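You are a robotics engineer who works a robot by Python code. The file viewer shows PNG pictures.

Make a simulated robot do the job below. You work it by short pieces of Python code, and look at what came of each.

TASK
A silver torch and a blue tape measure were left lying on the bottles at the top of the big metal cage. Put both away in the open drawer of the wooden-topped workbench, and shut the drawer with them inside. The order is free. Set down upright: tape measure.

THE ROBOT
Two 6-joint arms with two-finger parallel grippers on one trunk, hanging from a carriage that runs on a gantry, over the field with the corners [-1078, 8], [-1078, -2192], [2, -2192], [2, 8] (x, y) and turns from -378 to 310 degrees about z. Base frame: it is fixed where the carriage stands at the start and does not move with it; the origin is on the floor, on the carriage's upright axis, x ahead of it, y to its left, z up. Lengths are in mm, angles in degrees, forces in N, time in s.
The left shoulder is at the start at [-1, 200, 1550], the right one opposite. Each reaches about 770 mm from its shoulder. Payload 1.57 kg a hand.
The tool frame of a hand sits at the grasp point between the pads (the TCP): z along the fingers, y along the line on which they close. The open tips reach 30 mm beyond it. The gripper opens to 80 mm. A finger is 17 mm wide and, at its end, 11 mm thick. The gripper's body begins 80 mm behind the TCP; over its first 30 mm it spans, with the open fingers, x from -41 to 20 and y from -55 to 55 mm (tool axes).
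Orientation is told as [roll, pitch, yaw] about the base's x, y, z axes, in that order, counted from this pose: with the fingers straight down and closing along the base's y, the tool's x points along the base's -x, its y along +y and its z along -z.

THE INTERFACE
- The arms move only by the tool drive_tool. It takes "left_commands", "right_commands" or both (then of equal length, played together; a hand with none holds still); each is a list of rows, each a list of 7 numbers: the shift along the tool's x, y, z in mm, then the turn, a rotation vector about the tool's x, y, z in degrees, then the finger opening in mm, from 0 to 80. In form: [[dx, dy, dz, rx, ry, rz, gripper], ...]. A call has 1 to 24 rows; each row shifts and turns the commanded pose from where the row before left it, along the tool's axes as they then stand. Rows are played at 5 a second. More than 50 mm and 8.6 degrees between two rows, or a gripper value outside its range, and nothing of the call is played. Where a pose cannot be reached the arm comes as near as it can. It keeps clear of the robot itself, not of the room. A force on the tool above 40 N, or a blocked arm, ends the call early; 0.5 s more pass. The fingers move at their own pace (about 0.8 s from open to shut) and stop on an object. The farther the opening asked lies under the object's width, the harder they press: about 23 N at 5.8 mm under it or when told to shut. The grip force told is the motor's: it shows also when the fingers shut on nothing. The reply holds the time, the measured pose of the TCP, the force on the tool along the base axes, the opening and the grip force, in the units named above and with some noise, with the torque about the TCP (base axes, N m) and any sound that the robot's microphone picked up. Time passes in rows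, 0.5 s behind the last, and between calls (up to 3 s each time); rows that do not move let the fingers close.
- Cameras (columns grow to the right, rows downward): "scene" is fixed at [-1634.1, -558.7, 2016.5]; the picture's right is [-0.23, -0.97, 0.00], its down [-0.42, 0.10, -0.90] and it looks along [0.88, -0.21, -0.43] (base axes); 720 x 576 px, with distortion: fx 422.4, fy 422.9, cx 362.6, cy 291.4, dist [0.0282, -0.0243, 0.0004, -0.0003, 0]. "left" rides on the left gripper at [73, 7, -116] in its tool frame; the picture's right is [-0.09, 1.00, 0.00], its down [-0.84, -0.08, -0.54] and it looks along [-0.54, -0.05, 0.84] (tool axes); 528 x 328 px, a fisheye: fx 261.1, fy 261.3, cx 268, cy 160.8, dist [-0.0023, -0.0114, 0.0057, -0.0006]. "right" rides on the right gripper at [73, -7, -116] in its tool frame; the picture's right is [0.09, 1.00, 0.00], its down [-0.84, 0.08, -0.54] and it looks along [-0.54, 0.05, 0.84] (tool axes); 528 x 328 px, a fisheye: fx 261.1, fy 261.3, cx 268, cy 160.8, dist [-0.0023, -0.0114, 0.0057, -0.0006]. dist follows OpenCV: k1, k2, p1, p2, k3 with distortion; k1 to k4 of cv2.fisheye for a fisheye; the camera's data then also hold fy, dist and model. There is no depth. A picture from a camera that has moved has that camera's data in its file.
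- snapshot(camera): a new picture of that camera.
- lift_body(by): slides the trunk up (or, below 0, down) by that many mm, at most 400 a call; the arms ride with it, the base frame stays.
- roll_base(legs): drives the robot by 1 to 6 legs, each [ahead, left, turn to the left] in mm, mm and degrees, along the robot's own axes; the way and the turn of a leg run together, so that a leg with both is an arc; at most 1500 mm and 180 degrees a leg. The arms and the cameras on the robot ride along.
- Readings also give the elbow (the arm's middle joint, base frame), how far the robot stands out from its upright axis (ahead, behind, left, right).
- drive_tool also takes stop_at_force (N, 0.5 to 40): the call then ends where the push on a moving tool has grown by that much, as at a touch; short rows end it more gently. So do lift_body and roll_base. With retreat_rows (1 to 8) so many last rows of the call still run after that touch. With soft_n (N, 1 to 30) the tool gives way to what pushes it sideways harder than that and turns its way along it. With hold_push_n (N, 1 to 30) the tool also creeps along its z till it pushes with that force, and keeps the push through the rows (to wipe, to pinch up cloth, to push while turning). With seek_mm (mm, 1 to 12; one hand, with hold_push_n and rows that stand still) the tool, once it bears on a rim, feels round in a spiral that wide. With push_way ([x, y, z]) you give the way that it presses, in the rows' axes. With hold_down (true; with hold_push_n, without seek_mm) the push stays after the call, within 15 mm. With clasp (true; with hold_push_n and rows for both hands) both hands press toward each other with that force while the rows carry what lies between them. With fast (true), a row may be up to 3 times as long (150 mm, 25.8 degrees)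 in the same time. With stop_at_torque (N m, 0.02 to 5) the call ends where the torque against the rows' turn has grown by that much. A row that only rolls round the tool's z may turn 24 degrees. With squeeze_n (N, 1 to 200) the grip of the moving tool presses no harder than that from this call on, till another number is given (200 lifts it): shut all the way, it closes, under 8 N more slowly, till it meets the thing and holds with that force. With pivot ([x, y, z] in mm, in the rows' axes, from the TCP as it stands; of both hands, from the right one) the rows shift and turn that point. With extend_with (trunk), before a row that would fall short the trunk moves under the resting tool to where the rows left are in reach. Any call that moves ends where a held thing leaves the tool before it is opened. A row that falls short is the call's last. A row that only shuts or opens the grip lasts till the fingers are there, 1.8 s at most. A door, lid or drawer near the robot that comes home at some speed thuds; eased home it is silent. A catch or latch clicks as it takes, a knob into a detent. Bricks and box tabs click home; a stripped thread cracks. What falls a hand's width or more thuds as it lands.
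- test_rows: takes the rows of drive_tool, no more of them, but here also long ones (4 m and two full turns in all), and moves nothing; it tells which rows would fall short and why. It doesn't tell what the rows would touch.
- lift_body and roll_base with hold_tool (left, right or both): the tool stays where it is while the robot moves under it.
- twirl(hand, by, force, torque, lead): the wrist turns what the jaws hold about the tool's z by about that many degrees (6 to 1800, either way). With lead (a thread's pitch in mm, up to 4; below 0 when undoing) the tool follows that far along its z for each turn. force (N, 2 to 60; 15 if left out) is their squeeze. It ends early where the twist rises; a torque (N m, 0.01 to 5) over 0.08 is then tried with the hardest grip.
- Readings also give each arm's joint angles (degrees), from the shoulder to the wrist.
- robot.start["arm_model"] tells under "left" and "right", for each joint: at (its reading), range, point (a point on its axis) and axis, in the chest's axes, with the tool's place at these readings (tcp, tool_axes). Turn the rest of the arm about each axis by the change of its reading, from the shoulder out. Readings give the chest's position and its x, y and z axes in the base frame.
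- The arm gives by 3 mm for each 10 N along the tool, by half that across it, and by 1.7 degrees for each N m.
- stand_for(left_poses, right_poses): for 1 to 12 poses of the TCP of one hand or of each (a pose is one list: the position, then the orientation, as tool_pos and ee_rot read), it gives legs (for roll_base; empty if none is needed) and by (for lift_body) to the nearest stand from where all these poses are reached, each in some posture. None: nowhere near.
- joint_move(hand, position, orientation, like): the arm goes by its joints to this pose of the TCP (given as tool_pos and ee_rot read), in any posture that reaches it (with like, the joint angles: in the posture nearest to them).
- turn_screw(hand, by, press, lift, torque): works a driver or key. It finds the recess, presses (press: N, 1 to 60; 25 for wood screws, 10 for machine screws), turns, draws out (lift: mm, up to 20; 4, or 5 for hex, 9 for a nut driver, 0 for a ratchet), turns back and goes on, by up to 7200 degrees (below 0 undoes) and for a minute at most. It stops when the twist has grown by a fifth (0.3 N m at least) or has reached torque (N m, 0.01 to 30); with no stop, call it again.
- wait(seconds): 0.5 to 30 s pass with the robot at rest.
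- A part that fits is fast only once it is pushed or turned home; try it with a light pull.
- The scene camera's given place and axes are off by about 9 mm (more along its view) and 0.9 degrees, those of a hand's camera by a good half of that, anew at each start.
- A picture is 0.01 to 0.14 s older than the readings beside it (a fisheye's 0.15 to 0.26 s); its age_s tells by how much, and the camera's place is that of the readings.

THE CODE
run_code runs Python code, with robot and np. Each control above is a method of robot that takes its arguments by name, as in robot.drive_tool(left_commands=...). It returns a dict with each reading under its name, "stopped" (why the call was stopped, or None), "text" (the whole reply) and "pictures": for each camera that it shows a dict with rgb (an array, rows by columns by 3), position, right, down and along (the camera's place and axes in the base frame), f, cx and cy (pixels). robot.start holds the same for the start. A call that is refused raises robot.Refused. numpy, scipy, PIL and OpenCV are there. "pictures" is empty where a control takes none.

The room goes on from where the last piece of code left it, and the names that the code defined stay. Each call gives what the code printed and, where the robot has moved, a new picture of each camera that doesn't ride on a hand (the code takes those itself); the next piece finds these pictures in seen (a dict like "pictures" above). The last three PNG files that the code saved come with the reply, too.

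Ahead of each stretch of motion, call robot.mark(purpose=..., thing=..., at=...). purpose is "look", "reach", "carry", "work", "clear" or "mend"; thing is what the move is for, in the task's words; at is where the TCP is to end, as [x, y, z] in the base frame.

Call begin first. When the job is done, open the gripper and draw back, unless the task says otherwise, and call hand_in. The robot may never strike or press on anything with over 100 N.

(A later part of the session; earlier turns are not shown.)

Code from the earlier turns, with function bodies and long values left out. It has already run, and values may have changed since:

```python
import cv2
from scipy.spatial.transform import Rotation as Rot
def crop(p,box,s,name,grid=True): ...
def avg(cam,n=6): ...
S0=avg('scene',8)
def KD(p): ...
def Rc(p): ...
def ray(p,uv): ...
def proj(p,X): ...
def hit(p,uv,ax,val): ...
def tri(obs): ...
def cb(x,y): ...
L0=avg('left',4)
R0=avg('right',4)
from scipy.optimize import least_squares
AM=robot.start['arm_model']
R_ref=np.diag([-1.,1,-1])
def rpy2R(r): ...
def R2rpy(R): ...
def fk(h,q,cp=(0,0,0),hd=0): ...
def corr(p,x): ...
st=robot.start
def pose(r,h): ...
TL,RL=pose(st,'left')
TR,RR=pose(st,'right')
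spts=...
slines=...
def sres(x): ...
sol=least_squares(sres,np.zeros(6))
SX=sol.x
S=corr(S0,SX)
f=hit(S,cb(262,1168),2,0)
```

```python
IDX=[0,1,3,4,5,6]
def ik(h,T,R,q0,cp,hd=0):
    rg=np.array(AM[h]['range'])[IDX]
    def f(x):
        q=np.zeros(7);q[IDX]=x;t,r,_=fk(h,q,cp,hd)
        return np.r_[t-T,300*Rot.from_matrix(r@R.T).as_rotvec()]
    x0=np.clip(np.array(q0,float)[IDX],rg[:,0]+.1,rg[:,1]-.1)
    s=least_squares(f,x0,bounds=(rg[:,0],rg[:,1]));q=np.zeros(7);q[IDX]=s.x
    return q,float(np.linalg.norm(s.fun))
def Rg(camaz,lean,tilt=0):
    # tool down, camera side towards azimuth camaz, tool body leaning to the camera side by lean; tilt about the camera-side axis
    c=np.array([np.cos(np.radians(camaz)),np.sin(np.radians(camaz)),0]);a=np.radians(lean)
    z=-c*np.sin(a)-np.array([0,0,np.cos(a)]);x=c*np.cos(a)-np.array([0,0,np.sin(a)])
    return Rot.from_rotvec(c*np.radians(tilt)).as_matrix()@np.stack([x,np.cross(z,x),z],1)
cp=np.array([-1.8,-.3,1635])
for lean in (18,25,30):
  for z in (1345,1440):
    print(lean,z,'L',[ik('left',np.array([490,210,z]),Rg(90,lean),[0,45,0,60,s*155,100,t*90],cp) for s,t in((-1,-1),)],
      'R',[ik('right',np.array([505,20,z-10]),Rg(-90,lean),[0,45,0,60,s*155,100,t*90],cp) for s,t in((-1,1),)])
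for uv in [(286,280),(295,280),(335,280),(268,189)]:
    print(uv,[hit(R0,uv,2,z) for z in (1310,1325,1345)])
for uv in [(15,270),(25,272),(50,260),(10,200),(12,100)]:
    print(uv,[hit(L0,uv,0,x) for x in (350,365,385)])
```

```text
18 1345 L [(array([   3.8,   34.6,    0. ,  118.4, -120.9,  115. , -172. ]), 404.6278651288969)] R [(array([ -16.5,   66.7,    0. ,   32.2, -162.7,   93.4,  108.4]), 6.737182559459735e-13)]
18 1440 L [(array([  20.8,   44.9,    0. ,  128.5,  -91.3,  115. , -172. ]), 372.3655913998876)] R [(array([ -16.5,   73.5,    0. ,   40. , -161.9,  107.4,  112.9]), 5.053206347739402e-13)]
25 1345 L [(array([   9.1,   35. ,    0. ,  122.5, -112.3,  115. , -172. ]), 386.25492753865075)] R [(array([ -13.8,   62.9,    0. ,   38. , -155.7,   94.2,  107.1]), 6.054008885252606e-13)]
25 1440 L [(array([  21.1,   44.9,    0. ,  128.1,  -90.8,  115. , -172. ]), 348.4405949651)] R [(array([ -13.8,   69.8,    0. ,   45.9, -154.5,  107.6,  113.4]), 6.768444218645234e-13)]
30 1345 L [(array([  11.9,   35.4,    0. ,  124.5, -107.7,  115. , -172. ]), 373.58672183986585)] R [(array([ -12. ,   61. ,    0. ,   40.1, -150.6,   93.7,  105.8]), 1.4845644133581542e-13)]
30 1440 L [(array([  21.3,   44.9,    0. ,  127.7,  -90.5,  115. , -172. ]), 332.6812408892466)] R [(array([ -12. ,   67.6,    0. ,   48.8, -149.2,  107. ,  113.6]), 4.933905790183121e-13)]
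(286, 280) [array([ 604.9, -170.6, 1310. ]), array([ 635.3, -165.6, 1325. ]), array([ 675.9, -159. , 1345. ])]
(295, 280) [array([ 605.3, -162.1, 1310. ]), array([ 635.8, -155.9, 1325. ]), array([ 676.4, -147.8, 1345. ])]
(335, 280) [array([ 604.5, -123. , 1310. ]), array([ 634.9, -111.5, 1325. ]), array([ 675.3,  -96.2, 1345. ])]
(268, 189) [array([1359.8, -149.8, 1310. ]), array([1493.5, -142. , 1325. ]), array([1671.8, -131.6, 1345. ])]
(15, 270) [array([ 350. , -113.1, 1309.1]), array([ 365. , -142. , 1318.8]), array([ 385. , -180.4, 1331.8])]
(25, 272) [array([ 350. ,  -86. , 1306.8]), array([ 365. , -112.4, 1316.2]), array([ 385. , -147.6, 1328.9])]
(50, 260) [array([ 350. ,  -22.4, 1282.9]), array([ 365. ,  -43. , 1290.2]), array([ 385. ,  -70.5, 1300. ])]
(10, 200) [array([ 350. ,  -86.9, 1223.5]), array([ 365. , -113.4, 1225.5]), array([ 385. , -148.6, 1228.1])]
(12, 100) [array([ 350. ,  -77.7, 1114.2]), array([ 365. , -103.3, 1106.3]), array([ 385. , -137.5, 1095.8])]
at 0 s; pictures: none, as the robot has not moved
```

```python
def body_pts(h,q,cp,hd=0):
    T,R,p=fk(h,q,cp,hd)
    out=[(T+R@np.array(v),r) for v,r in [([0,46,25],10),([0,-46,25],10),([0,50,-30],12),([0,-50,-30],12),([-10,45,-95],32),([-10,-45,-95],32),([79,0,-126],27),([0,0,-150],40)]]
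    for a,b,r in((p[1],p[3],45),(p[3],p[4],42),(p[4],p[5],38)):
        out+=[(a+(b-a)*s,r) for s in np.linspace(0,1,5)]
    return out
CAGE=[((380,-157,0),(1500,1100,1315)),((380,-157,0),(1500,-105,1340)),((440,160,1300),(530,260,1385))]
def clear(h,q,cp,hd=0,boxes=CAGE):
    m=1e9
    for c,r in body_pts(h,q,cp,hd):
        for lo,hi in boxes:
            m=min(m,np.linalg.norm(np.maximum(0,np.maximum(np.array(lo)-c,c-np.array(hi))))-r)
    return m
qLp,e=ik('left',np.array([480,245,1450]),Rg(90,22),[0,60,0,50,-155,100,90],cp);print(qLp,e)
qRp,e=ik('right',np.array([495,-20,1430]),Rg(-90,22),[0,60,0,50,-155,100,90],cp);print(qRp,e)
print(ik('left',np.array([490,210,1350]),Rg(90,22),qLp,cp))
qL0=np.array(st['left_joint angles']);qR0=np.array(st['right_joint angles'])
qR1=qR0+np.array([8,8,0,-3,0,8,0])
for h,a,b in(('left',qL0,qLp),('right',qR1,qRp)):
    Rp=None;tot=0
    for s in np.linspace(0,1,13):
        q=a+(b-a)*s;T,R,_=fk(h,q,cp)
        if Rp is not None: tot+=np.degrees(Rot.from_matrix(Rp.T@R).magnitude())
        Rp=R;print(h,round(s,2),T,R[:,2].round(2).tolist(),round(clear(h,q,cp)),round(tot))
```

```text
[  14.9   80.     0.    27.9 -156.5  115.    83.2] 31.727394953293153
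[ -10.9   66.3    0.    55.  -156.   115.   112.4] 2.8180166553723254
(array([  10.9,   57.1,    0. ,   55.5, -156. ,  115. ,   88.9]), 1.4773490543121552)
left 0.0 [ 319.9  199.6 1285.5] [0.84, 0.0, -0.54] 29 0
left 0.08 [ 386.3  241.2 1324.6] [0.94, 0.17, -0.3] -10 17
left 0.17 [ 440.   263.1 1377.3] [0.97, 0.24, -0.04] -10 34
left 0.25 [ 484.1  261.8 1432.7] [0.96, 0.2, 0.2] -8 49
left 0.33 [ 521.7  239.7 1480. ] [0.93, 0.06, 0.38] -14 63
left 0.42 [ 555.   203.9 1510.6] [0.88, -0.15, 0.45] -13 78
left 0.5 [ 583.9  164.9 1520.3] [0.83, -0.38, 0.39] 11 93
left 0.58 [ 606.5  133.9 1510. ] [0.78, -0.59, 0.23] 33 109
left 0.67 [ 619.   119.9 1485.4] [0.7, -0.71, -0.02] 38 126
left 0.75 [ 617.2  127.7 1456.4] [0.58, -0.75, -0.32] 40 144
left 0.83 [ 598.   156.6 1434.2] [0.42, -0.69, -0.6] 29 164
left 0.92 [ 560.6  201.  1429. ] [0.21, -0.55, -0.81] 0 185
left 1.0 [ 507.1  251.  1448.2] [-0.05, -0.39, -0.92] 32 207
right 0.0 [ 568.5 -280.  1367.7] [0.93, -0.13, -0.33] 64 0
right 0.08 [ 594.6 -295.1 1434.4] [0.97, -0.23, -0.09] 86 16
right 0.17 [ 609.5 -285.5 1504.7] [0.96, -0.23, 0.17] 88 31
right 0.25 [ 615.2 -251.  1568.4] [0.91, -0.12, 0.4] 87 45
right 0.33 [ 613.9 -196.3 1615.8] [0.84, 0.07, 0.54] 86 60
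right 0.42 [ 607.9 -129.6 1640.4] [0.75, 0.32, 0.58] 87 76
right 0.5 [ 599.   -61.4 1639.4] [0.65, 0.56, 0.51] 89 92
right 0.58 [ 588.4   -2.5 1614.9] [0.55, 0.77, 0.32] 95 108
right 0.67 [ 576.3   38.2 1573.3] [0.46, 0.89, 0.06] 106 126
right 0.75 [ 562.4   55.5 1524. ] [0.36, 0.9, -0.24] 118 145
right 0.83 [ 545.6   48.5 1477.4] [0.25, 0.81, -0.53] 100 165
right 0.92 [ 524.3   21.  1443.5] [0.13, 0.62, -0.77] 88 185
right 1.0 [ 497.5  -19.2 1429.2] [-0.0, 0.38, -0.93] 81 207
at 0 s; pictures: none, as the robot has not moved
```

```python
from scipy.interpolate import PchipInterpolator
cur=dict(robot.start)
def upd(r,show=True):
    global cur
    cur={**cur,**{k:v for k,v in r.items() if k!='pictures'}}
    if show: print(r['text'])
    return r
def rows_from(T0,R0,poses,grips):
    rows=[]
    if np.isscalar(grips): grips=[grips]*len(poses)
    for (T,R),g in zip(poses,grips):
        rows.append([float(v) for v in np.r_[R0.T@(T-T0),np.degrees(Rot.from_matrix(R0.T@R).as_rotvec()),g]]);T0,R0=T,R
    return rows
def chest(): 
    a=np.array(cur['chest axes'])[0]
    return np.array(cur['chest position']),cur['robot x, y, heading'][2]
def jpath(h,qs,n,cp,hd):
    qs=np.array(qs,float);f=PchipInterpolator(np.arange(len(qs)),qs)
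    u=np.linspace(0,len(qs)-1,200);P_=[fk(h,f(v),cp,hd) for v in u]
    d=[0]+[max(np.linalg.norm(b[0]-a[0])/50,np.degrees(Rot.from_matrix(a[1].T@b[1]).magnitude())/8.6) for a,b in zip(P_,P_[1:])]
    c=np.cumsum(d);uu=np.interp(np.linspace(0,c[-1],n+1)[1:],c,u)
    Q=f(uu);return Q,[fk(h,q,cp,hd)[:2] for q in Q],c[-1]
cp0,hd0=chest()
Q,ps,L=jpath('right',[qR0,[6,13,0,99.4,0,-52,0],[9,20,0,95,0,-32,0]],7,cp0,hd0)
print(L,[(p[0],round(clear('right',q,cp0)),round(clear('right',q,cp0+[0,0,85]))) for p,q in zip(ps,Q)])
rr=rows_from(*fk('right',qR0,cp0,hd0)[:2],ps,80)
t=robot.test_rows(right_commands=rr);print(t)
```

```text
3.793774040187304 [(array([ 519.7, -226. , 1202.1]), -11, -10), (array([ 521.9, -252. , 1209. ]), 11, 12), (array([ 532.8, -266.7, 1227.3]), 24, 28), (array([ 545.6, -274.9, 1248.8]), 31, 41), (array([ 557.4, -281.3, 1271.4]), 36, 54), (array([ 568. , -286.4, 1294.6]), 40, 68), (array([ 577. , -290.5, 1318.4]), 43, 82)]
{'stopped': None, 'text': 'every row is in reach', 'every row is in reach': '', 'pictures': {}}
at 0 s; pictures: scene
```

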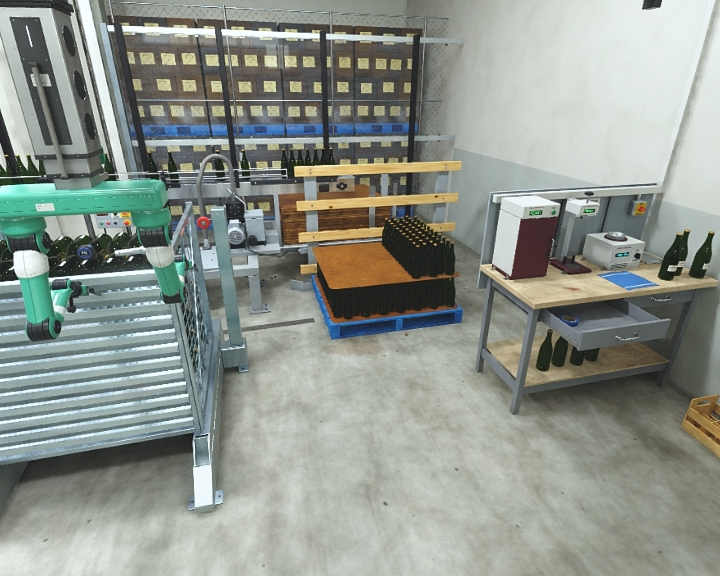

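```python
robot.mark(purpose='reach',thing='silver torch',at=[505,20,1335])
r=upd(robot.drive_tool(right_commands=rr))
if not r['stopped']:
    r=upd(robot.lift_body(by=min(85,cur['trunk travel left (down, up)'][1]-1)))
L1=avg('left',4);R1=avg('right',4);S1=corr(avg('scene',6),SX)
crop(L1,(0,0,528,328),3,'a.png');crop(R1,(0,0,528,328),2,'b.png');crop(S1,(20,200,240,320),6,'c.png')
```

```text
t: 2.0
left_tool_pos: [320.3, 199.2, 1200.2]
left_ee_rot: [0.2, -57.7, 0.0]
left_ft_force: [-1.1, 0.1, -0.2]
left_torque: [-0.04, 0.0, 0.01]
left_grip_width: 79.9
left_gripper_force: 0.1
left_joint angles: [0.0, -25.1, 0.0, 137.6, -0.1, -55.0, 0.1]
left_elbow: [-99.1, 197.7, 1262.7]
right_tool_pos: [578.0, -290.5, 1317.1]
right_ee_rot: [1.0, -83.0, -10.2]
right_ft_force: [0.7, 0.5, 0.0]
right_torque: [0.0, -0.01, -0.04]
right_grip_width: 79.9
right_gripper_force: 0.1
right_joint angles: [8.8, 20.1, 0.0, 94.8, -0.6, -31.9, 0.7]
right_elbow: [133.8, -219.6, 1279.6]
right joints allow a turn about the tool's z of: [170.0, -170.0]
trunk travel left (down, up): [-549.0, 87.0]
robot x, y, heading: [-4.9, 0.3, 0.1]
stands out: [617.0, 156.0, 263.0, 347.0]
chest position: [-1.8, -0.3, 1549.9]
chest axes: [[1.0, 0.0, 0.0], [0.0, 1.0, 0.0], [0.0, 0.0, 1.0]]
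t: 3.5
left_tool_pos: [320.5, 199.7, 1284.2]
left_ee_rot: [0.2, -57.5, 0.0]
left_ft_force: [-0.7, 1.0, 0.0]
left_torque: [0.02, 0.01, 0.01]
left_grip_width: 79.9
left_gripper_force: 0.1
left_joint angles: [0.0, -25.2, 0.0, 137.5, -0.2, -54.8, 0.1]
left_elbow: [-98.6, 198.4, 1349.4]
right_tool_pos: [577.0, -290.9, 1403.3]
right_ee_rot: [0.9, -83.1, -10.2]
right_ft_force: [-0.4, -0.3, -0.2]
right_torque: [0.02, -0.01, 0.0]
right_grip_width: 79.9
right_gripper_force: 0.2
right_joint angles: [8.8, 20.0, 0.0, 94.7, -0.7, -31.7, 0.7]
right_elbow: [133.7, -218.9, 1360.7]
trunk travel left (down, up): [-634.0, 2.0]
robot x, y, heading: [-4.9, 0.3, 0.1]
stands out: [617.0, 157.0, 263.0, 347.0]
chest position: [-1.1, -0.2, 1635.4]
chest axes: [[1.0, 0.0, 0.0], [0.0, 1.0, 0.0], [0.0, 0.0, 1.0]]
at 4 s; pictures: scene, a.png, b.png, c.png
```

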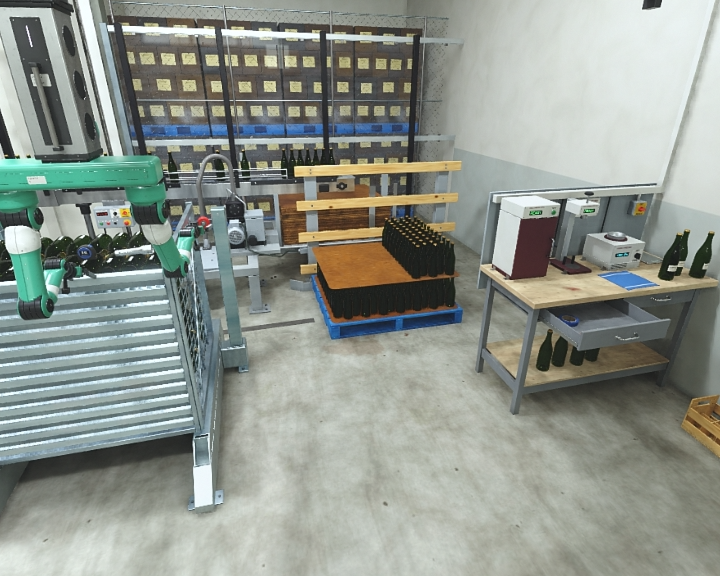

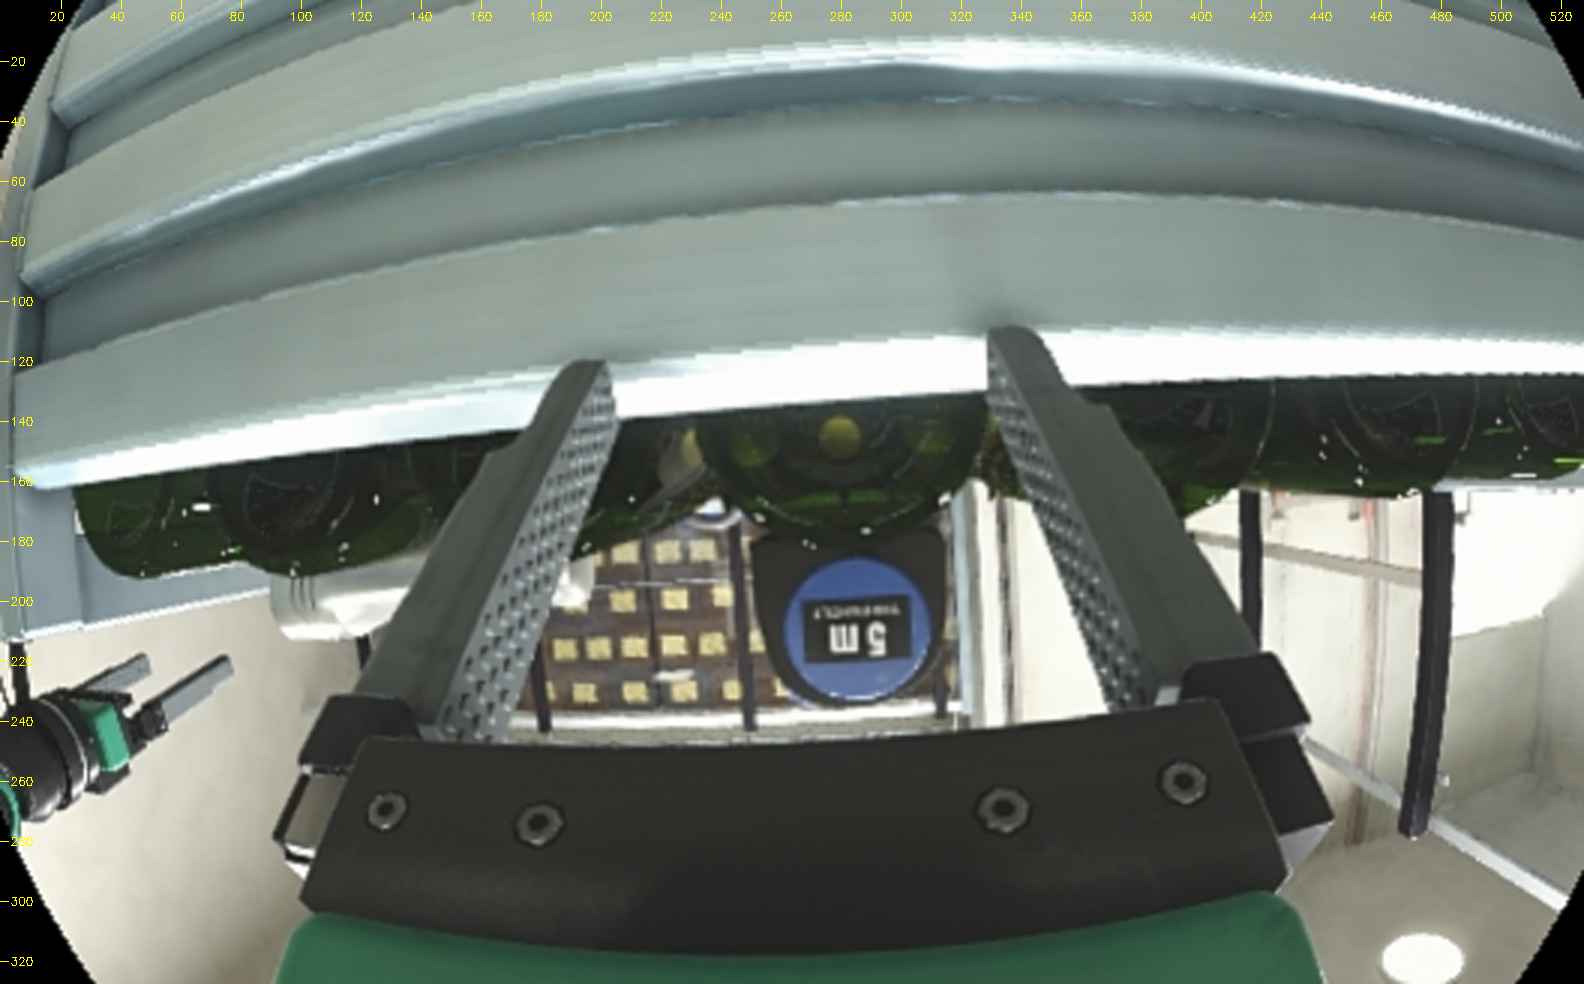

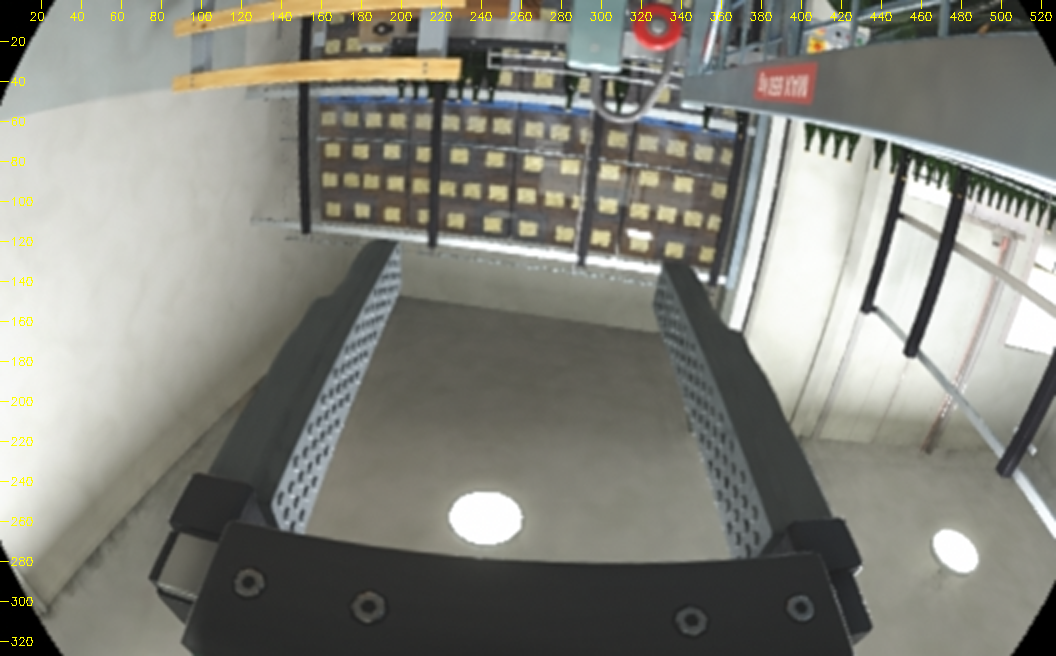

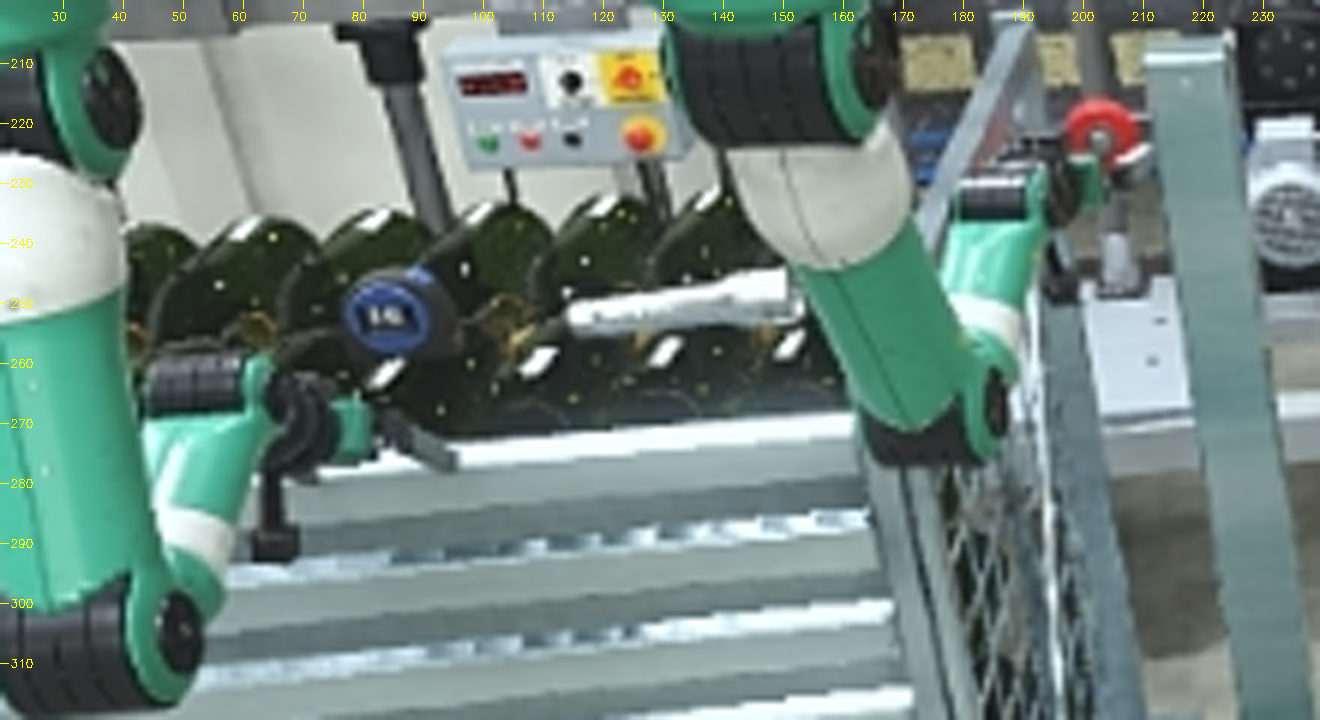

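```python
st1=dict(cur)
def cc(x,y): return (20+x/6-.5,200+y/6-.5)
def c3(x,y): return (x/3-.5,y/3-.5)
print('tape label',tri([(S1,cc(386,317)),(L1,c3(857,629))]))
print('torch tail',tri([(S1,cc(568,320)),(L1,c3(594,578))]))
print('torch head',tri([(S1,cc(796,296)),(L1,c3(283,603))]))
print('wall edge',tri([(L0,(264,243.5)),(L1,c3(800,404))]))
TL,RL=pose(cur,'left');TR,RR=pose(cur,'right')
print('right tips in L1',proj(L1,[TR+RR@[0,45,30],TR+RR@[0,-45,30]]),c3(231,664),c3(148,661))
print('tips in S1',proj(S1,[TL+RL@[0,-45,30],TR+RR@[0,-45,30]]),cc(458,462),cc(1150,150))
print('own tips',proj(L1,[TL+RL@[x,s*40,30] for s in(1,-1) for x in (8.5,5,0)]))
print('own tips R',proj(R1,[TR+RR@[x,s*40,30] for s in(1,-1) for x in (8.5,5,0)]))
crop(L1,(220,150,340,250),9,'a.png');crop(L1,(70,150,220,240),8,'b.png');crop(S1,(70,230,165,275),14,'c.png')
```

```text
tape label (array([ 467.1,  210.1, 1343.4]), [3.9, 3.9])
torch tail (array([ 499.1,   99.8, 1321. ]), [1.9, 1.9])
torch head (array([ 492.5,  -68.2, 1328.3]), [3.4, 3.4])
wall edge (array([ 377.1,  192.9, 1266.2]), [3.9, 3.9])
right tips in L1 [[ 75.3 226.8]
 [ 48.4 225.9]] (76.5, 220.83333333333334) (48.833333333333336, 219.83333333333334)
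tips in S1 [[ 94.5 276.9]
 [211.5 225.5]] (95.83333333333333, 276.5) (211.16666666666666, 224.5)
own tips [[332.1 114.6]
 [332.  119.7]
 [331.8 127. ]
 [203.7 125.1]
 [204.8 130.1]
 [206.4 137. ]]
own tips R [[333.3 129.2]
 [332.2 134.1]
 [330.5 141. ]
 [204.6 118.3]
 [204.7 123.5]
 [204.8 130.7]]
at 4 s; pictures: a.png, b.png, c.png
```

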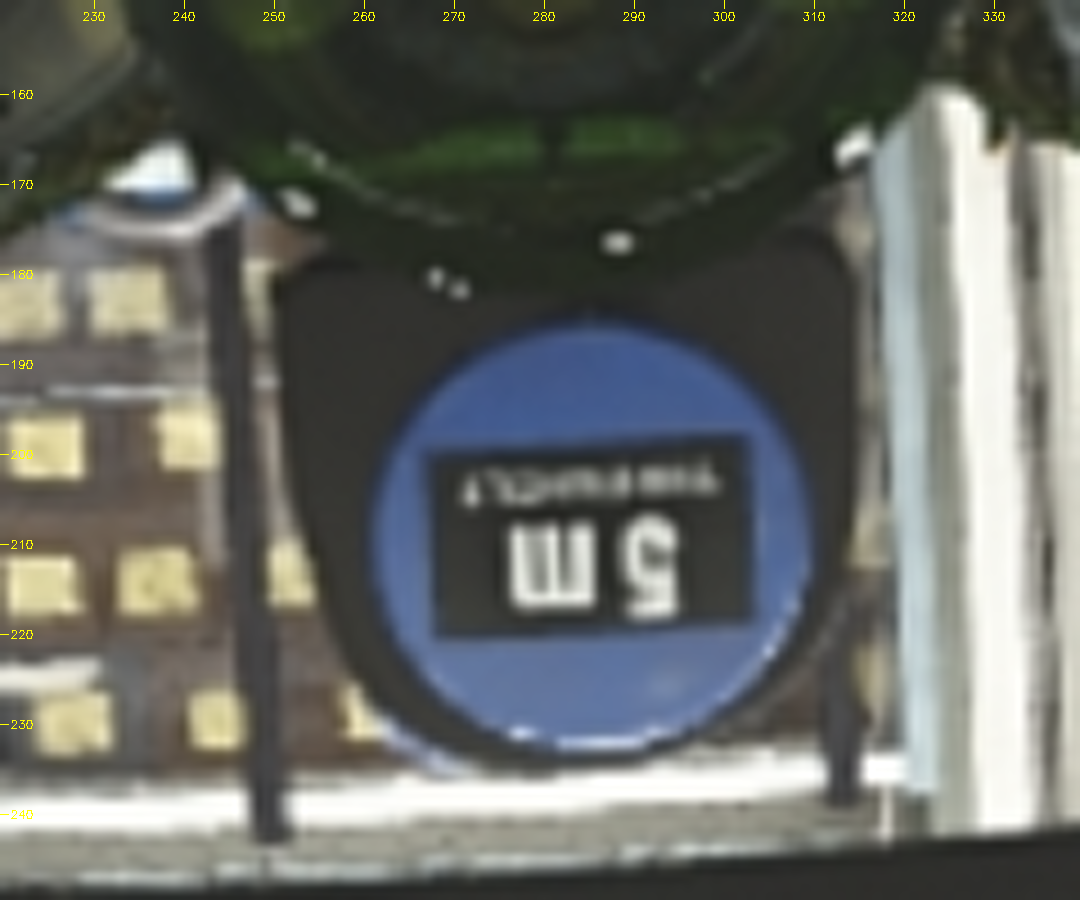

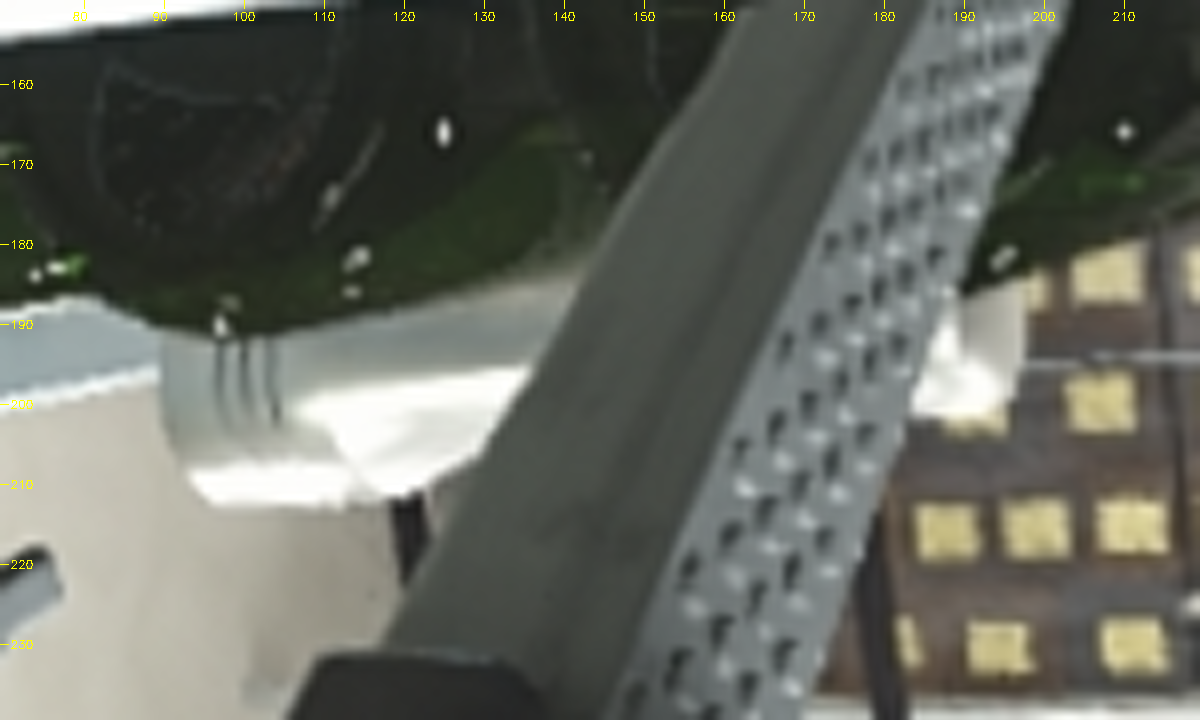

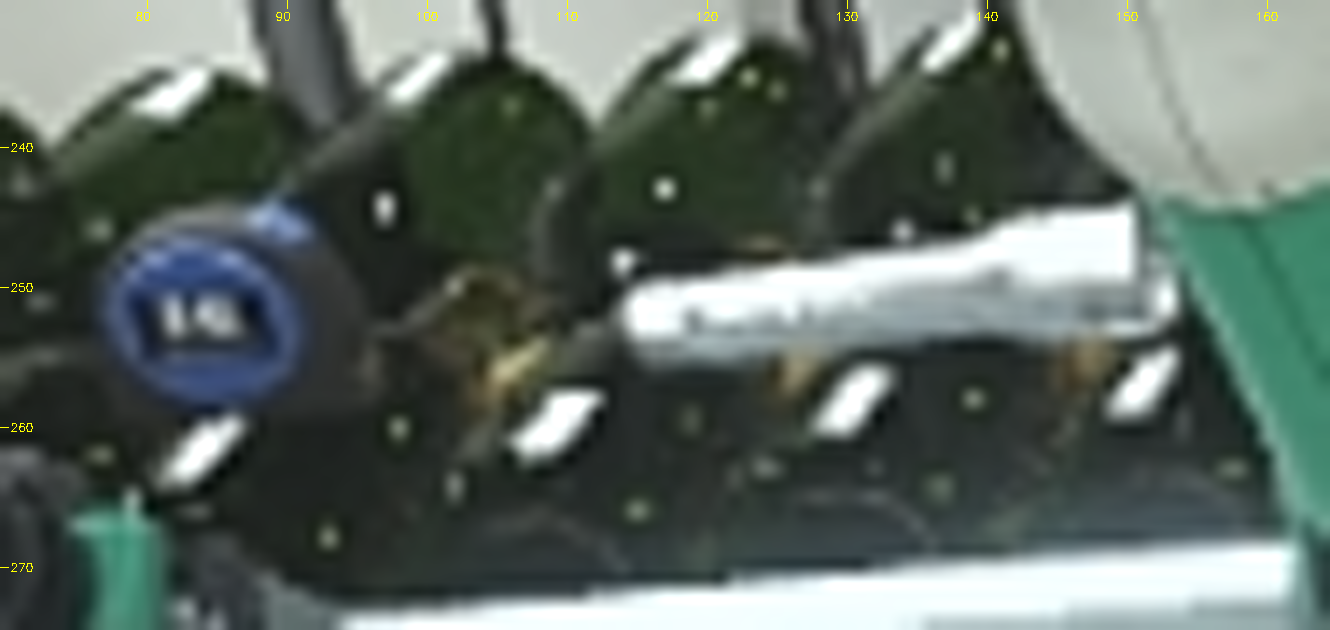

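```python
cp,hd=chest()
for dx,dh in((0,0),(-20,3)):
  for lean in (20,25,30,35,40):
    a=ik('left',np.array([486,207,1353]),Rg(90,lean),[10,60,0,50,-155,100,90],cp+[dx,0,0],hd+dh)
    b=ik('right',np.array([496,0,1347]),Rg(-90,lean),[-10,60,0,50,-155,100,100],cp+[dx,0,0],hd+dh)
    print(dx,dh,lean,a[0],round(a[1],1),b[0],round(b[1],1))
def two(p,name):
    crop(p,(180,100,350,150),8,name)
two(L0,'a.png');two(R1,'b.png')
```

```text
0 0 20 [   9.7   57.3    0.    55.6 -158.   115.    89.2] 8.0 [ -13.8   59.9    0.    49.3 -160.   103.4  109.5] 0.0
0 0 25 [  11.8   56.8    0.    55.3 -152.7  115.    89.2] 4.2 [ -11.8   58.2    0.    51.2 -154.9  102.7  108.9] 0.0
0 0 30 [  13.7   56.3    0.    54.7 -147.6  114.9   89.1] 0.0 [  -9.9   56.6    0.    52.4 -149.8  101.6  108.1] 0.0
0 0 35 [  15.6   56.9    0.    50.7 -143.   113.3   87.7] 0.0 [  -8.    55.3    0.    52.7 -144.8  100.2  106.9] 0.0
0 0 40 [  17.3   57.9    0.    45.7 -138.7  111.5   85.6] 0.0 [  -6.2   54.1    0.    52.3 -139.8   98.5  105.4] 0.0
-20 3 20 [   6.2   65.1    0.    39.4 -159.4  106.8   86.3] 0.0 [ -10.5   63.2    0.    42.  -160.3   99.8  107.9] 0.0
-20 3 25 [   8.2   66.4    0.    34.7 -154.6  104.8   84.5] 0.0 [  -8.5   61.3    0.    44.4 -155.2   99.4  107.1] 0.0
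-20 3 30 [  10.    68.7    0.    27.2 -150.2  101.7   81.6] 0.0 [  -6.6   59.7    0.    45.7 -150.1   98.6  106.1] 0.0
-20 3 35 [  11.7   73.3    0.    14.4 -146.1   96.3   76.5] 1.9 [  -4.8   58.3    0.    46.1 -145.    97.4  104.7] 0.0
-20 3 40 [  13.3   72.2    0.    14.4 -141.6   97.    75.1] 7.0 [  -3.1   57.2    0.    45.6 -140.    95.9  103. ] 0.0
at 4 s; pictures: a.png, b.png
```

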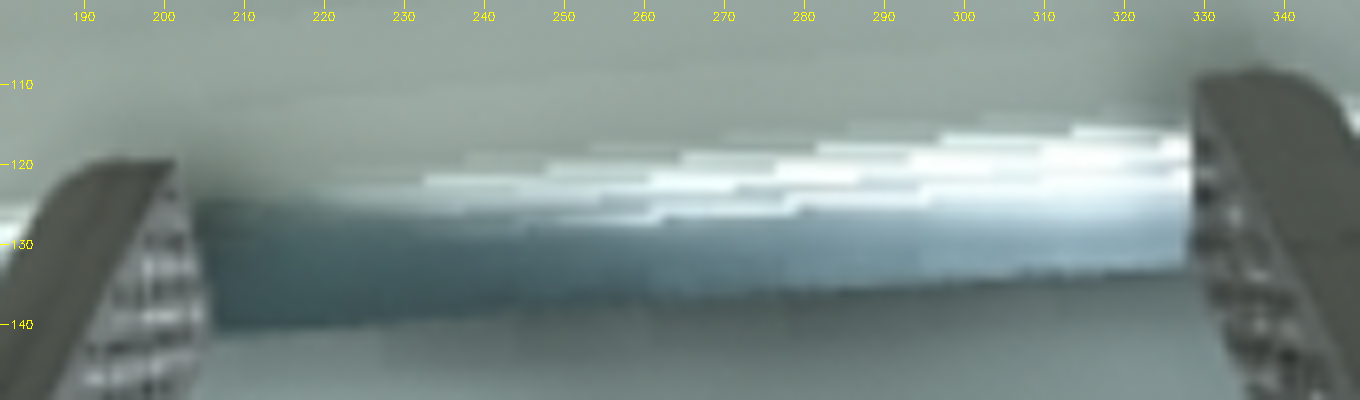

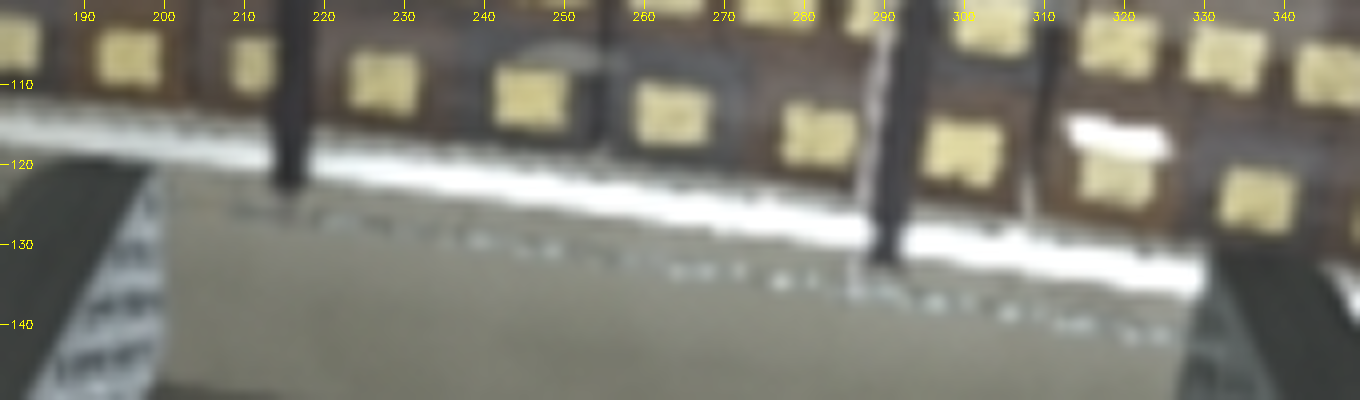

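```python
def hcorr(p,x):
    q=dict(p);Rm=Rc(p);Rn=Rm@Rot.from_rotvec(np.radians(x[:3])).as_matrix()
    q['right'],q['down'],q['along']=Rn.T;q['position']=p['position']+Rm@np.array(x[3:6]);return q
def toolcam(p,T,R):
    q=dict(p)
    for k in('right','down','along'): q[k]=R.T@p[k]
    q['position']=R.T@(p['position']-T);return q
TL1,RL1=pose(st1,'left');TR1,RR1=pose(st1,'right')
cl,cr=toolcam(L1,TL1,RL1),toolcam(R1,TR1,RR1);print(cl['position'],cr['position'])
cl['position']=np.array([73,7,-116.]);cr['position']=np.array([73,-7,-116.])
oL=np.array([(201.5,119.5),(328.7,109.2),(128.5,269.5),(179.3,274),(333.8,269.3),(394,260.3)])
oR=np.array([(199.7,119.8),(330.5,130.6),(124,290.8),(184,303.2),(345.3,309.7),(399.8,303.5)])
def hres(x):
    g=x[12:]
    X=[[g[0],-40,g[1]],[g[0],40,g[1]],[g[2],-g[3],g[4]],[g[2],-g[5],g[6]],[g[2],g[5],g[6]],[g[2],g[3],g[4]]]
    r=[(proj(hcorr(cl,x[:6]),X)-oL).ravel()/.5,(proj(hcorr(cr,x[6:12]),X)-oR).ravel()/.5]
    r.append((proj(hcorr(L1,x[:6]),[TR1+RR1@[0,45,30],TR1+RR1@[0,-45,30]])-[c3(231,664),c3(148,661)]).ravel()/1.5)
    for o in (0,6): r+=[x[o:o+3]/.5,x[o+3:o+6]/3]
    r.append([(g[0]-8.5)/1,(g[1]-30)/1,(g[2]-20)/5])
    return np.concatenate(r)
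s=least_squares(hres,np.r_[np.zeros(12),8.5,30,20,35,-90,18,-95]);HX={'left':s.x[:6],'right':s.x[6:12]}
print(s.x.round(2).tolist(),hres(s.x))
L1c=hcorr(L1,HX['left'])
print('tape label',tri([(S1,cc(386,317)),(L1c,c3(857,629))]))
print('torch tail',tri([(S1,cc(572,320)),(L1c,c3(594,578))]))
print('torch head',tri([(S1,cc(796,296)),(L1c,c3(283,603))]))
cpn=cp+[-15,0,0];hdn=hd+3
for tilt in (0,-4,-8):
    print(tilt,Rg(90,20,tilt)[:,2].round(2).tolist(),ik('left',np.array([484,235,1430]),Rg(90,20,tilt),[10,60,0,50,-155,100,90],cpn,hdn),
    ik('right',np.array([495,-22,1407]),Rg(-90,20,-tilt),[-10,60,0,50,-155,100,100],cpn,hdn))
```

```text
[  72.1    6.7 -116. ] [  73.9   -7.4 -114.5]
[-0.61, 0.11, -0.17, 1.21, 3.37, -2.16, -0.3, -0.03, -0.08, 2.16, -3.24, 2.79, 8.41, 29.3, 18.2, 34.1, -86.87, 18.71, -86.87] [ 1.  -0.4 -0.1 -0.2  0.1  0.1 -0.2 -0.1 -0.2  0.2  0.   0.  -0.1 -0.   0.3  0.4 -0.2  0.2  0.1 -0.1  0.1 -0.  -0.2 -0.3 -1.1  1.  -0.6  1.2 -1.2
  0.2 -0.3  0.4  1.1 -0.7 -0.6 -0.1 -0.2  0.7 -1.1  0.9 -0.1 -0.7 -0.4]
tape label (array([ 459.5,  209.5, 1347.2]), [1.3, 1.3])
torch tail (array([ 497.4,   98.7, 1324.9]), [2.2, 2.2])
torch head (array([ 489.4,  -67.8, 1332.8]), [0.2, 0.2])
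0 [-0.0, -0.34, -0.94] (array([   9.3,   74.1,    0. ,   37.5, -158.3,  115. ,   86.2]), 6.826913576535074) (array([  -8.3,   64.6,    0. ,   53.9, -158.6,  112.9,  110.7]), 2.913255378677424e-13)
-4 [0.07, -0.34, -0.94] (array([   9.7,   70.9,    0. ,   44.5, -157.2,  115. ,   86.2]), 13.177971447840994) (array([  -8.6,   60.9,    0. ,   62.3, -159.4,  113.6,  110.9]), 5.944730148787876e-13)
-8 [0.13, -0.34, -0.93] (array([  10. ,   67. ,    0. ,   52.5, -156. ,  115. ,   86.5]), 17.3457283449196) (array([  -8.9,   57.6,    0. ,   69.3, -160.4,  113.6,  110.6]), 2.46018201890356e-10)
at 4 s; pictures: none, as the robot has not moved
```

```python
robot.mark(purpose='reach',thing='blue tape measure',at=[480,206,1353])
r=upd(robot.roll_base(legs=[[-18,0,5.5]]))
L2=hcorr(avg('left',3),HX['left'])
cp,hd=chest()
qLp,e1=ik('left',np.array([484,233,1424]),Rg(90,20),[10,60,0,50,-155,100,90],cp,hd)
qRp,e2=ik('right',np.array([496,-20,1402]),Rg(-90,20),[-10,60,0,50,-155,100,100],cp,hd)
print(qLp,e1,qRp,e2)
qL=np.array(cur['left_joint angles']);qR=np.array(cur['right_joint angles'])
WL=[qL,[0,2,0,135,0,-35,0],[1,28,0,108,0,0,0],[2,42,0,90,-15,25,10],[4,62,0,62,-100,80,55],qLp]
WR=[qR,[8,28,0,92,0,-18,0],[7,37,0,86,0,0,0],[5,45,0,78,-15,25,12],[-1,58,0,63,-100,80,70],qRp]
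QL,pL,l1=jpath('left',WL,24,cp,hd);QR,pR,l2=jpath('right',WR,24,cp,hd);print(l1,l2)
for a,b,c,d in zip(QL,pL,QR,pR):
    dm=min(np.linalg.norm(p-q)-r1-r2 for p,r1 in body_pts('left',a,cp,hd) for q,r2 in body_pts('right',c,cp,hd))
    print(a[IDX],b[0],round(clear('left',a,cp,hd)),'|',d[0],round(clear('right',c,cp,hd)),round(dm))
print(robot.test_rows(left_commands=rows_from(*pose(cur,'left'),pL,80),right_commands=rows_from(*pose(cur,'right'),pR,80))['text'])
```

```text
t: 4.6
left_tool_pos: [281.6, 228.8, 1284.1]
left_ee_rot: [0.0, -57.6, 5.4]
left_ft_force: [-0.1, 0.6, -0.4]
left_torque: [-0.04, -0.05, 0.01]
left_grip_width: 79.9
left_gripper_force: 0.1
left_joint angles: [0.0, -25.1, 0.0, 137.6, -0.1, -54.9, 0.1]
left_elbow: [-135.6, 187.3, 1347.7]
right_tool_pos: [585.0, -234.5, 1402.4]
right_ee_rot: [0.9, -83.0, -4.7]
right_ft_force: [-0.4, -0.4, -0.3]
right_torque: [-0.03, -0.01, 0.0]
right_grip_width: 79.9
right_gripper_force: 0.0
right_joint angles: [8.8, 20.1, 0.0, 94.8, -0.7, -31.8, 0.7]
right_elbow: [135.6, -208.0, 1361.1]
trunk travel left (down, up): [-634.0, 2.0]
robot x, y, heading: [-18.1, 0.0, 5.2]
stands out: [617.0, 157.0, 263.0, 347.0]
chest position: [-19.1, 0.0, 1635.0]
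chest axes: [[0.9955, 0.0943, 0.0], [-0.0943, 0.9955, 0.0], [0.0, 0.0, 1.0]]
[   6.8   74.4    0.    35.8 -158.7  113.1   85.9] 3.475543422178869e-13 [  -6.4   63.3    0.    55.7 -158.6  113.3  111.1] 4.913344052484479e-13
32.56450836804949 28.02722911389403
[  0.  -18.4 137.4  -0.1 -51.4   0.1] [ 327.3  232.1 1336.4] 18 | [ 599.9 -233.  1459.7] 51 309
[  0.  -11.8 136.9  -0.  -46.9   0. ] [ 363.6  235.3 1393.6] 38 | [ 610.1 -228.8 1517. ] 73 309
[  0.   -5.3 136.2  -0.  -41.7   0. ] [ 390.9  237.8 1455.6] 63 | [ 614.8 -224.4 1574.9] 91 309
[  0.    1.2 135.1  -0.  -35.8   0. ] [ 408.3  239.3 1521.1] 106 | [ 612.7 -218.9 1629. ] 93 309
[  0.1   8.6 131.5   0.  -27.8   0. ] [ 423.9  241.5 1584.2] 102 | [ 602.3 -209.9 1675.1] 93 309
[  0.5  17.9 121.3   0.  -15.3   0. ] [ 451.2  247.2 1638.6] 101 | [ 586.4 -190.8 1711.7] 95 309
[  1.   27.7 108.4   0.   -0.5   0. ] [ 474.8  254.2 1689. ] 132 | [ 567.5 -163.3 1739.3] 98 286
[ 1.5 35.8 98.3 -5.1 12.9  3.5] [ 479.   254.9 1736.9] 138 | [ 551.  -126.2 1752.5] 102 259
[  2.   42.3  89.6 -15.5  25.7  10.3] [ 476.1  237.5 1771. ] 133 | [ 538.4  -86.  1752.9] 106 211
[  2.4  46.5  84.1 -27.7  35.8  17.1] [ 471.8  204.7 1785.6] 134 | [ 529.5  -46.9 1743.2] 110 146
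[  2.6  49.5  80.1 -40.2  44.2  23.8] [ 474.   166.8 1783.4] 135 | [ 523.7  -11.7 1725.4] 114 87
[  2.9  52.2  76.6 -52.2  51.8  30.1] [ 482.1  131.4 1768.5] 138 | [ 520.4   18.4 1701.6] 118 42
[  3.1  54.6  73.3 -63.6  58.6  36. ] [ 494.4  102.4 1743.9] 139 | [ 518.9   42.5 1673.4] 122 19
[  3.3  56.7  70.2 -74.4  65.   41.6] [ 508.6   82.  1712.5] 142 | [ 518.6   60.3 1642.5] 126 10
[  3.6  58.8  67.2 -84.6  71.   47. ] [ 522.7   70.8 1677. ] 144 | [ 518.8   71.9 1610.2] 130 -3
[  3.8  60.8  64.1 -94.3  76.6  52. ] [ 535.    68.5 1639.4] 148 | [ 518.7   77.7 1577.6] 134 5
[   4.1   62.7   60.7 -103.4   82.    56.8] [ 544.3   74.4 1601.7] 151 | [ 518.1   78.1 1546. ] 127 13
[   4.4   64.6   57.2 -112.    87.1   61.4] [ 549.2   86.9 1565.5] 141 | [ 517.2   73.4 1516.3] 107 23
[   4.8   66.5   53.8 -120.4   92.    65.8] [ 549.3  104.8 1532. ] 113 | [ 515.8   64.3 1489.2] 98 11
[   5.1   68.2   50.4 -128.5   96.7   70. ] [ 544.6  126.8 1502. ] 76 | [ 513.6   51.6 1465.1] 100 33
[   5.5   69.9   46.9 -136.3  101.2   74.1] [ 535.4  151.7 1476.1] 44 | [ 510.5   36.  1444.4] 88 61
[   5.9   71.5   43.4 -143.9  105.4   78.2] [ 521.9  178.4 1454.5] 25 | [ 506.6   18.4 1427. ] 74 104
[   6.4   73.    39.7 -151.4  109.4   82.1] [ 504.6  205.8 1437.2] 13 | [ 501.7   -0.6 1413. ] 62 158
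[   6.8   74.4   35.8 -158.7  113.1   85.9] [ 484.  233. 1424.] 6 | [ 496.  -20. 1402.] 54 217
every row is in reach
at 5 s; pictures: scene
```

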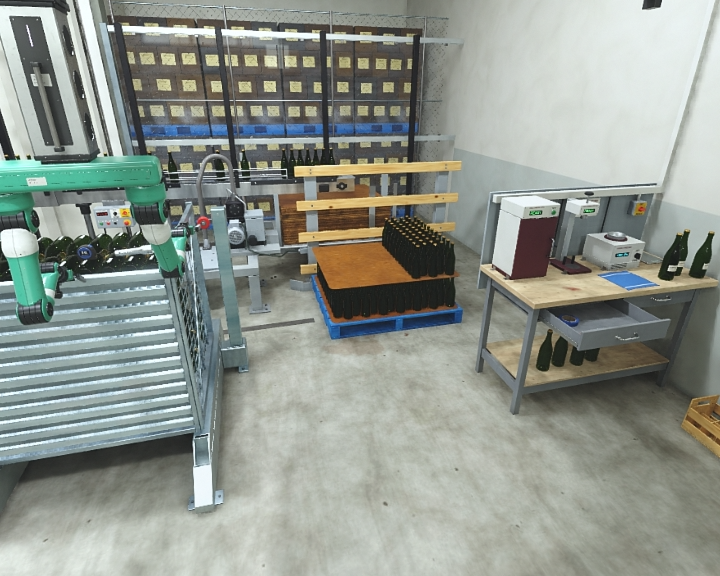

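```python
WL=[qL,[0,3,0,130,0,-47,0],[1,33,0,95,0,-22,0],[2,47,0,68,0,0,0],[3,52,0,58,-20,13,14],[4,57,0,51,-80,22,58],[5,63,0,45,-135,48,84],qLp]
WR=[qR,[7,34,0,77,0,-14,0],[5,42,0,67,0,0,0],[4,46,0,63,-20,13,16],[2,51,0,60,-80,22,66],[-1,56,0,58,-135,48,104],qRp]
N=30
QL,pL,l1=jpath('left',WL,N,cp,hd);QR,pR,l2=jpath('right',WR,N,cp,hd);print(l1,l2)
for a,b,c,d in zip(QL,pL,QR,pR):
    dm=min(np.linalg.norm(p-q)-r1-r2 for p,r1 in body_pts('left',a,cp,hd) for q,r2 in body_pts('right',c,cp,hd))
    print(a[IDX],b[0],round(clear('left',a,cp,hd)),'|',c[4:],d[0],round(clear('right',c,cp,hd)),round(dm))
sel=list(range(0,18))+list(range(19,30,2))
print(len(sel),robot.test_rows(left_commands=rows_from(*pose(cur,'left'),[pL[i] for i in sel],80),right_commands=rows_from(*pose(cur,'right'),[pR[i] for i in sel],80))['text'])
crop(L2,(0,100,400,280),4,'a.png')
```

```text
26.899633350634378 20.12707799584098
[  0.  -19.6 137.2  -0.1 -54.5   0.1] [ 315.6  231.1 1316. ] 28 | [ -0.4 -26.4   0.4] [ 608.4 -232.6 1426.2] 42 309
[  0.  -14.1 136.1  -0.  -53.3   0. ] [ 346.8  233.8 1348.1] 15 | [ -0.2 -20.8   0.2] [ 630.1 -227.2 1451.2] 44 309
[  0.   -8.4 134.5  -0.  -51.5   0. ] [ 376.3  236.5 1381.7] 26 | [ -0.  -14.9   0. ] [ 648.1 -220.4 1478.6] 48 309
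[  0.   -2.8 132.4  -0.  -49.4   0. ] [ 403.9  238.9 1417. ] 19 | [ 0.  -8.8  0. ] [ 662.  -211.1 1507.6] 57 309
[  0.    2.9 130.   -0.  -47.    0. ] [ 429.   241.2 1454. ] 57 | [ 0.  -2.5  0. ] [ 671.1 -199.9 1537.8] 69 309
[  0.1   9.2 125.8   0.  -43.7   0. ] [ 456.9  244.3 1488.9] 76 | [-1.7  3.4  1.4] [ 671.9 -192.7 1567. ] 76 309
[  0.3  16.  118.7   0.  -38.7   0. ] [ 490.3  249.2 1518.3] 51 | [-10.1   8.9   8. ] [ 668.1 -183.  1591.4] 78 309
[  0.5  23.  109.7   0.  -32.5   0. ] [ 525.9  255.2 1544.8] 37 | [-21.4  13.4  17.1] [ 664.2 -165.1 1612. ] 80 296
[  0.9  30.4  99.1   0.  -25.    0. ] [ 562.1  262.4 1570.4] 51 | [-37.6  16.1  30.9] [ 663.9 -139.7 1622.1] 84 273
[  1.3  38.2  86.    0.  -15.1   0. ] [ 598.3  271.  1595.3] 67 | [-54.5  18.   45.4] [ 666.1 -115.  1622.2] 87 256
[ 2. 47. 68. -0.  0.  0.] [ 632.9  283.4 1617.1] 83 | [-70.1  20.1  58.2] [ 668.9  -92.9 1617.2] 90 250
[  2.8  50.9  60.  -12.7  10.3   8.8] [ 638.   284.2 1637.9] 89 | [-83.2  22.8  68.4] [ 671.   -73.  1609.7] 94 238
[  3.3  53.4  55.8 -32.6  15.5  23.7] [ 644.2  267.5 1646.1] 93 | [-94.4  26.   76.9] [ 672.3  -55.6 1598.7] 97 211
[  3.6  55.   53.6 -53.9  18.   40.2] [ 653.9  249.  1638.3] 96 | [-104.3   29.5   84.4] [ 673.1  -41.4 1584.5] 100 184
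[  3.9  56.3  51.8 -71.9  20.4  53. ] [ 663.   234.9 1625. ] 100 | [-113.1   33.2   90.7] [ 673.5  -30.3 1568.5] 103 163
[  4.1  57.6  50.4 -86.   23.5  61.4] [ 670.   223.8 1610.5] 103 | [-120.8   37.1   96. ] [ 673.1  -21.8 1551.7] 106 148
[  4.3  58.6  49.2 -98.2  27.2  68.2] [ 675.   214.3 1592.9] 107 | [-127.4   41.3  100.2] [ 671.5  -15.2 1534.7] 109 136
[   4.4   59.6   48.2 -109.1   31.4   73.9] [ 678.1  207.8 1572.5] 106 | [-133.    45.9  103.2] [ 668.1   -9.7 1518.4] 108 128
[   4.6   60.5   47.3 -118.7   36.    78.5] [ 679.2  204.7 1550.6] 103 | [-137.3   50.8  104.8] [ 662.4   -4.4 1503.2] 107 123
[   4.8   61.5   46.3 -126.9   41.    81.9] [ 677.7  204.5 1528.4] 101 | [-140.9   56.   106.1] [ 654.6   -0.2 1488. ] 105 123
[   4.9   62.7   45.3 -133.6   46.5   83.8] [ 673.1  205.8 1507.1] 94 | [-144.    61.3  107.1] [ 645.     2.6 1473.2] 104 127
[   5.2   64.    44.1 -138.7   52.7   84.4] [ 664.8  207.  1487.7] 83 | [-146.7   66.8  108. ] [ 633.7    4.  1459. ] 98 132
[   5.4   65.2   43.  -143.    59.5   84.8] [ 652.5  208.8 1469.2] 74 | [-149.1   72.4  108.8] [ 620.8    4.1 1445.9] 84 138
[   5.6   66.5   42.  -146.7   66.6   85.1] [ 636.5  211.4 1452.5] 61 | [-151.2   78.1  109.4] [ 606.4    3.  1434.1] 73 146
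[   5.8   67.8   40.9 -149.7   74.    85.4] [ 617.   214.7 1438.4] 42 | [-153.    83.8  109.9] [ 590.7    0.9 1423.8] 63 156
[   6.    69.1   39.9 -152.4   81.6   85.6] [ 594.5  218.6 1427.5] 28 | [-154.6   89.6  110.3] [ 573.6   -2.1 1415.3] 56 166
[   6.2   70.4   38.9 -154.6   89.3   85.7] [ 569.4  222.6 1420.2] -3 | [-155.9   95.5  110.7] [ 555.5   -5.8 1408.7] 52 178
[   6.4   71.7   37.9 -156.3   97.1   85.8] [ 542.3  226.4 1417. ] -10 | [-157.   101.4  110.9] [ 536.3  -10.1 1404.2] 50 190
[   6.6   73.1   36.8 -157.7  105.    85.9] [ 513.6  229.9 1418.2] -6 | [-157.9  107.3  111. ] [ 516.4  -14.9 1402. ] 50 203
[   6.8   74.4   35.8 -158.7  113.1   85.9] [ 484.  233. 1424.] 6 | [-158.6  113.3  111.1] [ 496.  -20. 1402.] 54 217
24 every row is in reach
at 5 s; pictures: scene, a.png
```

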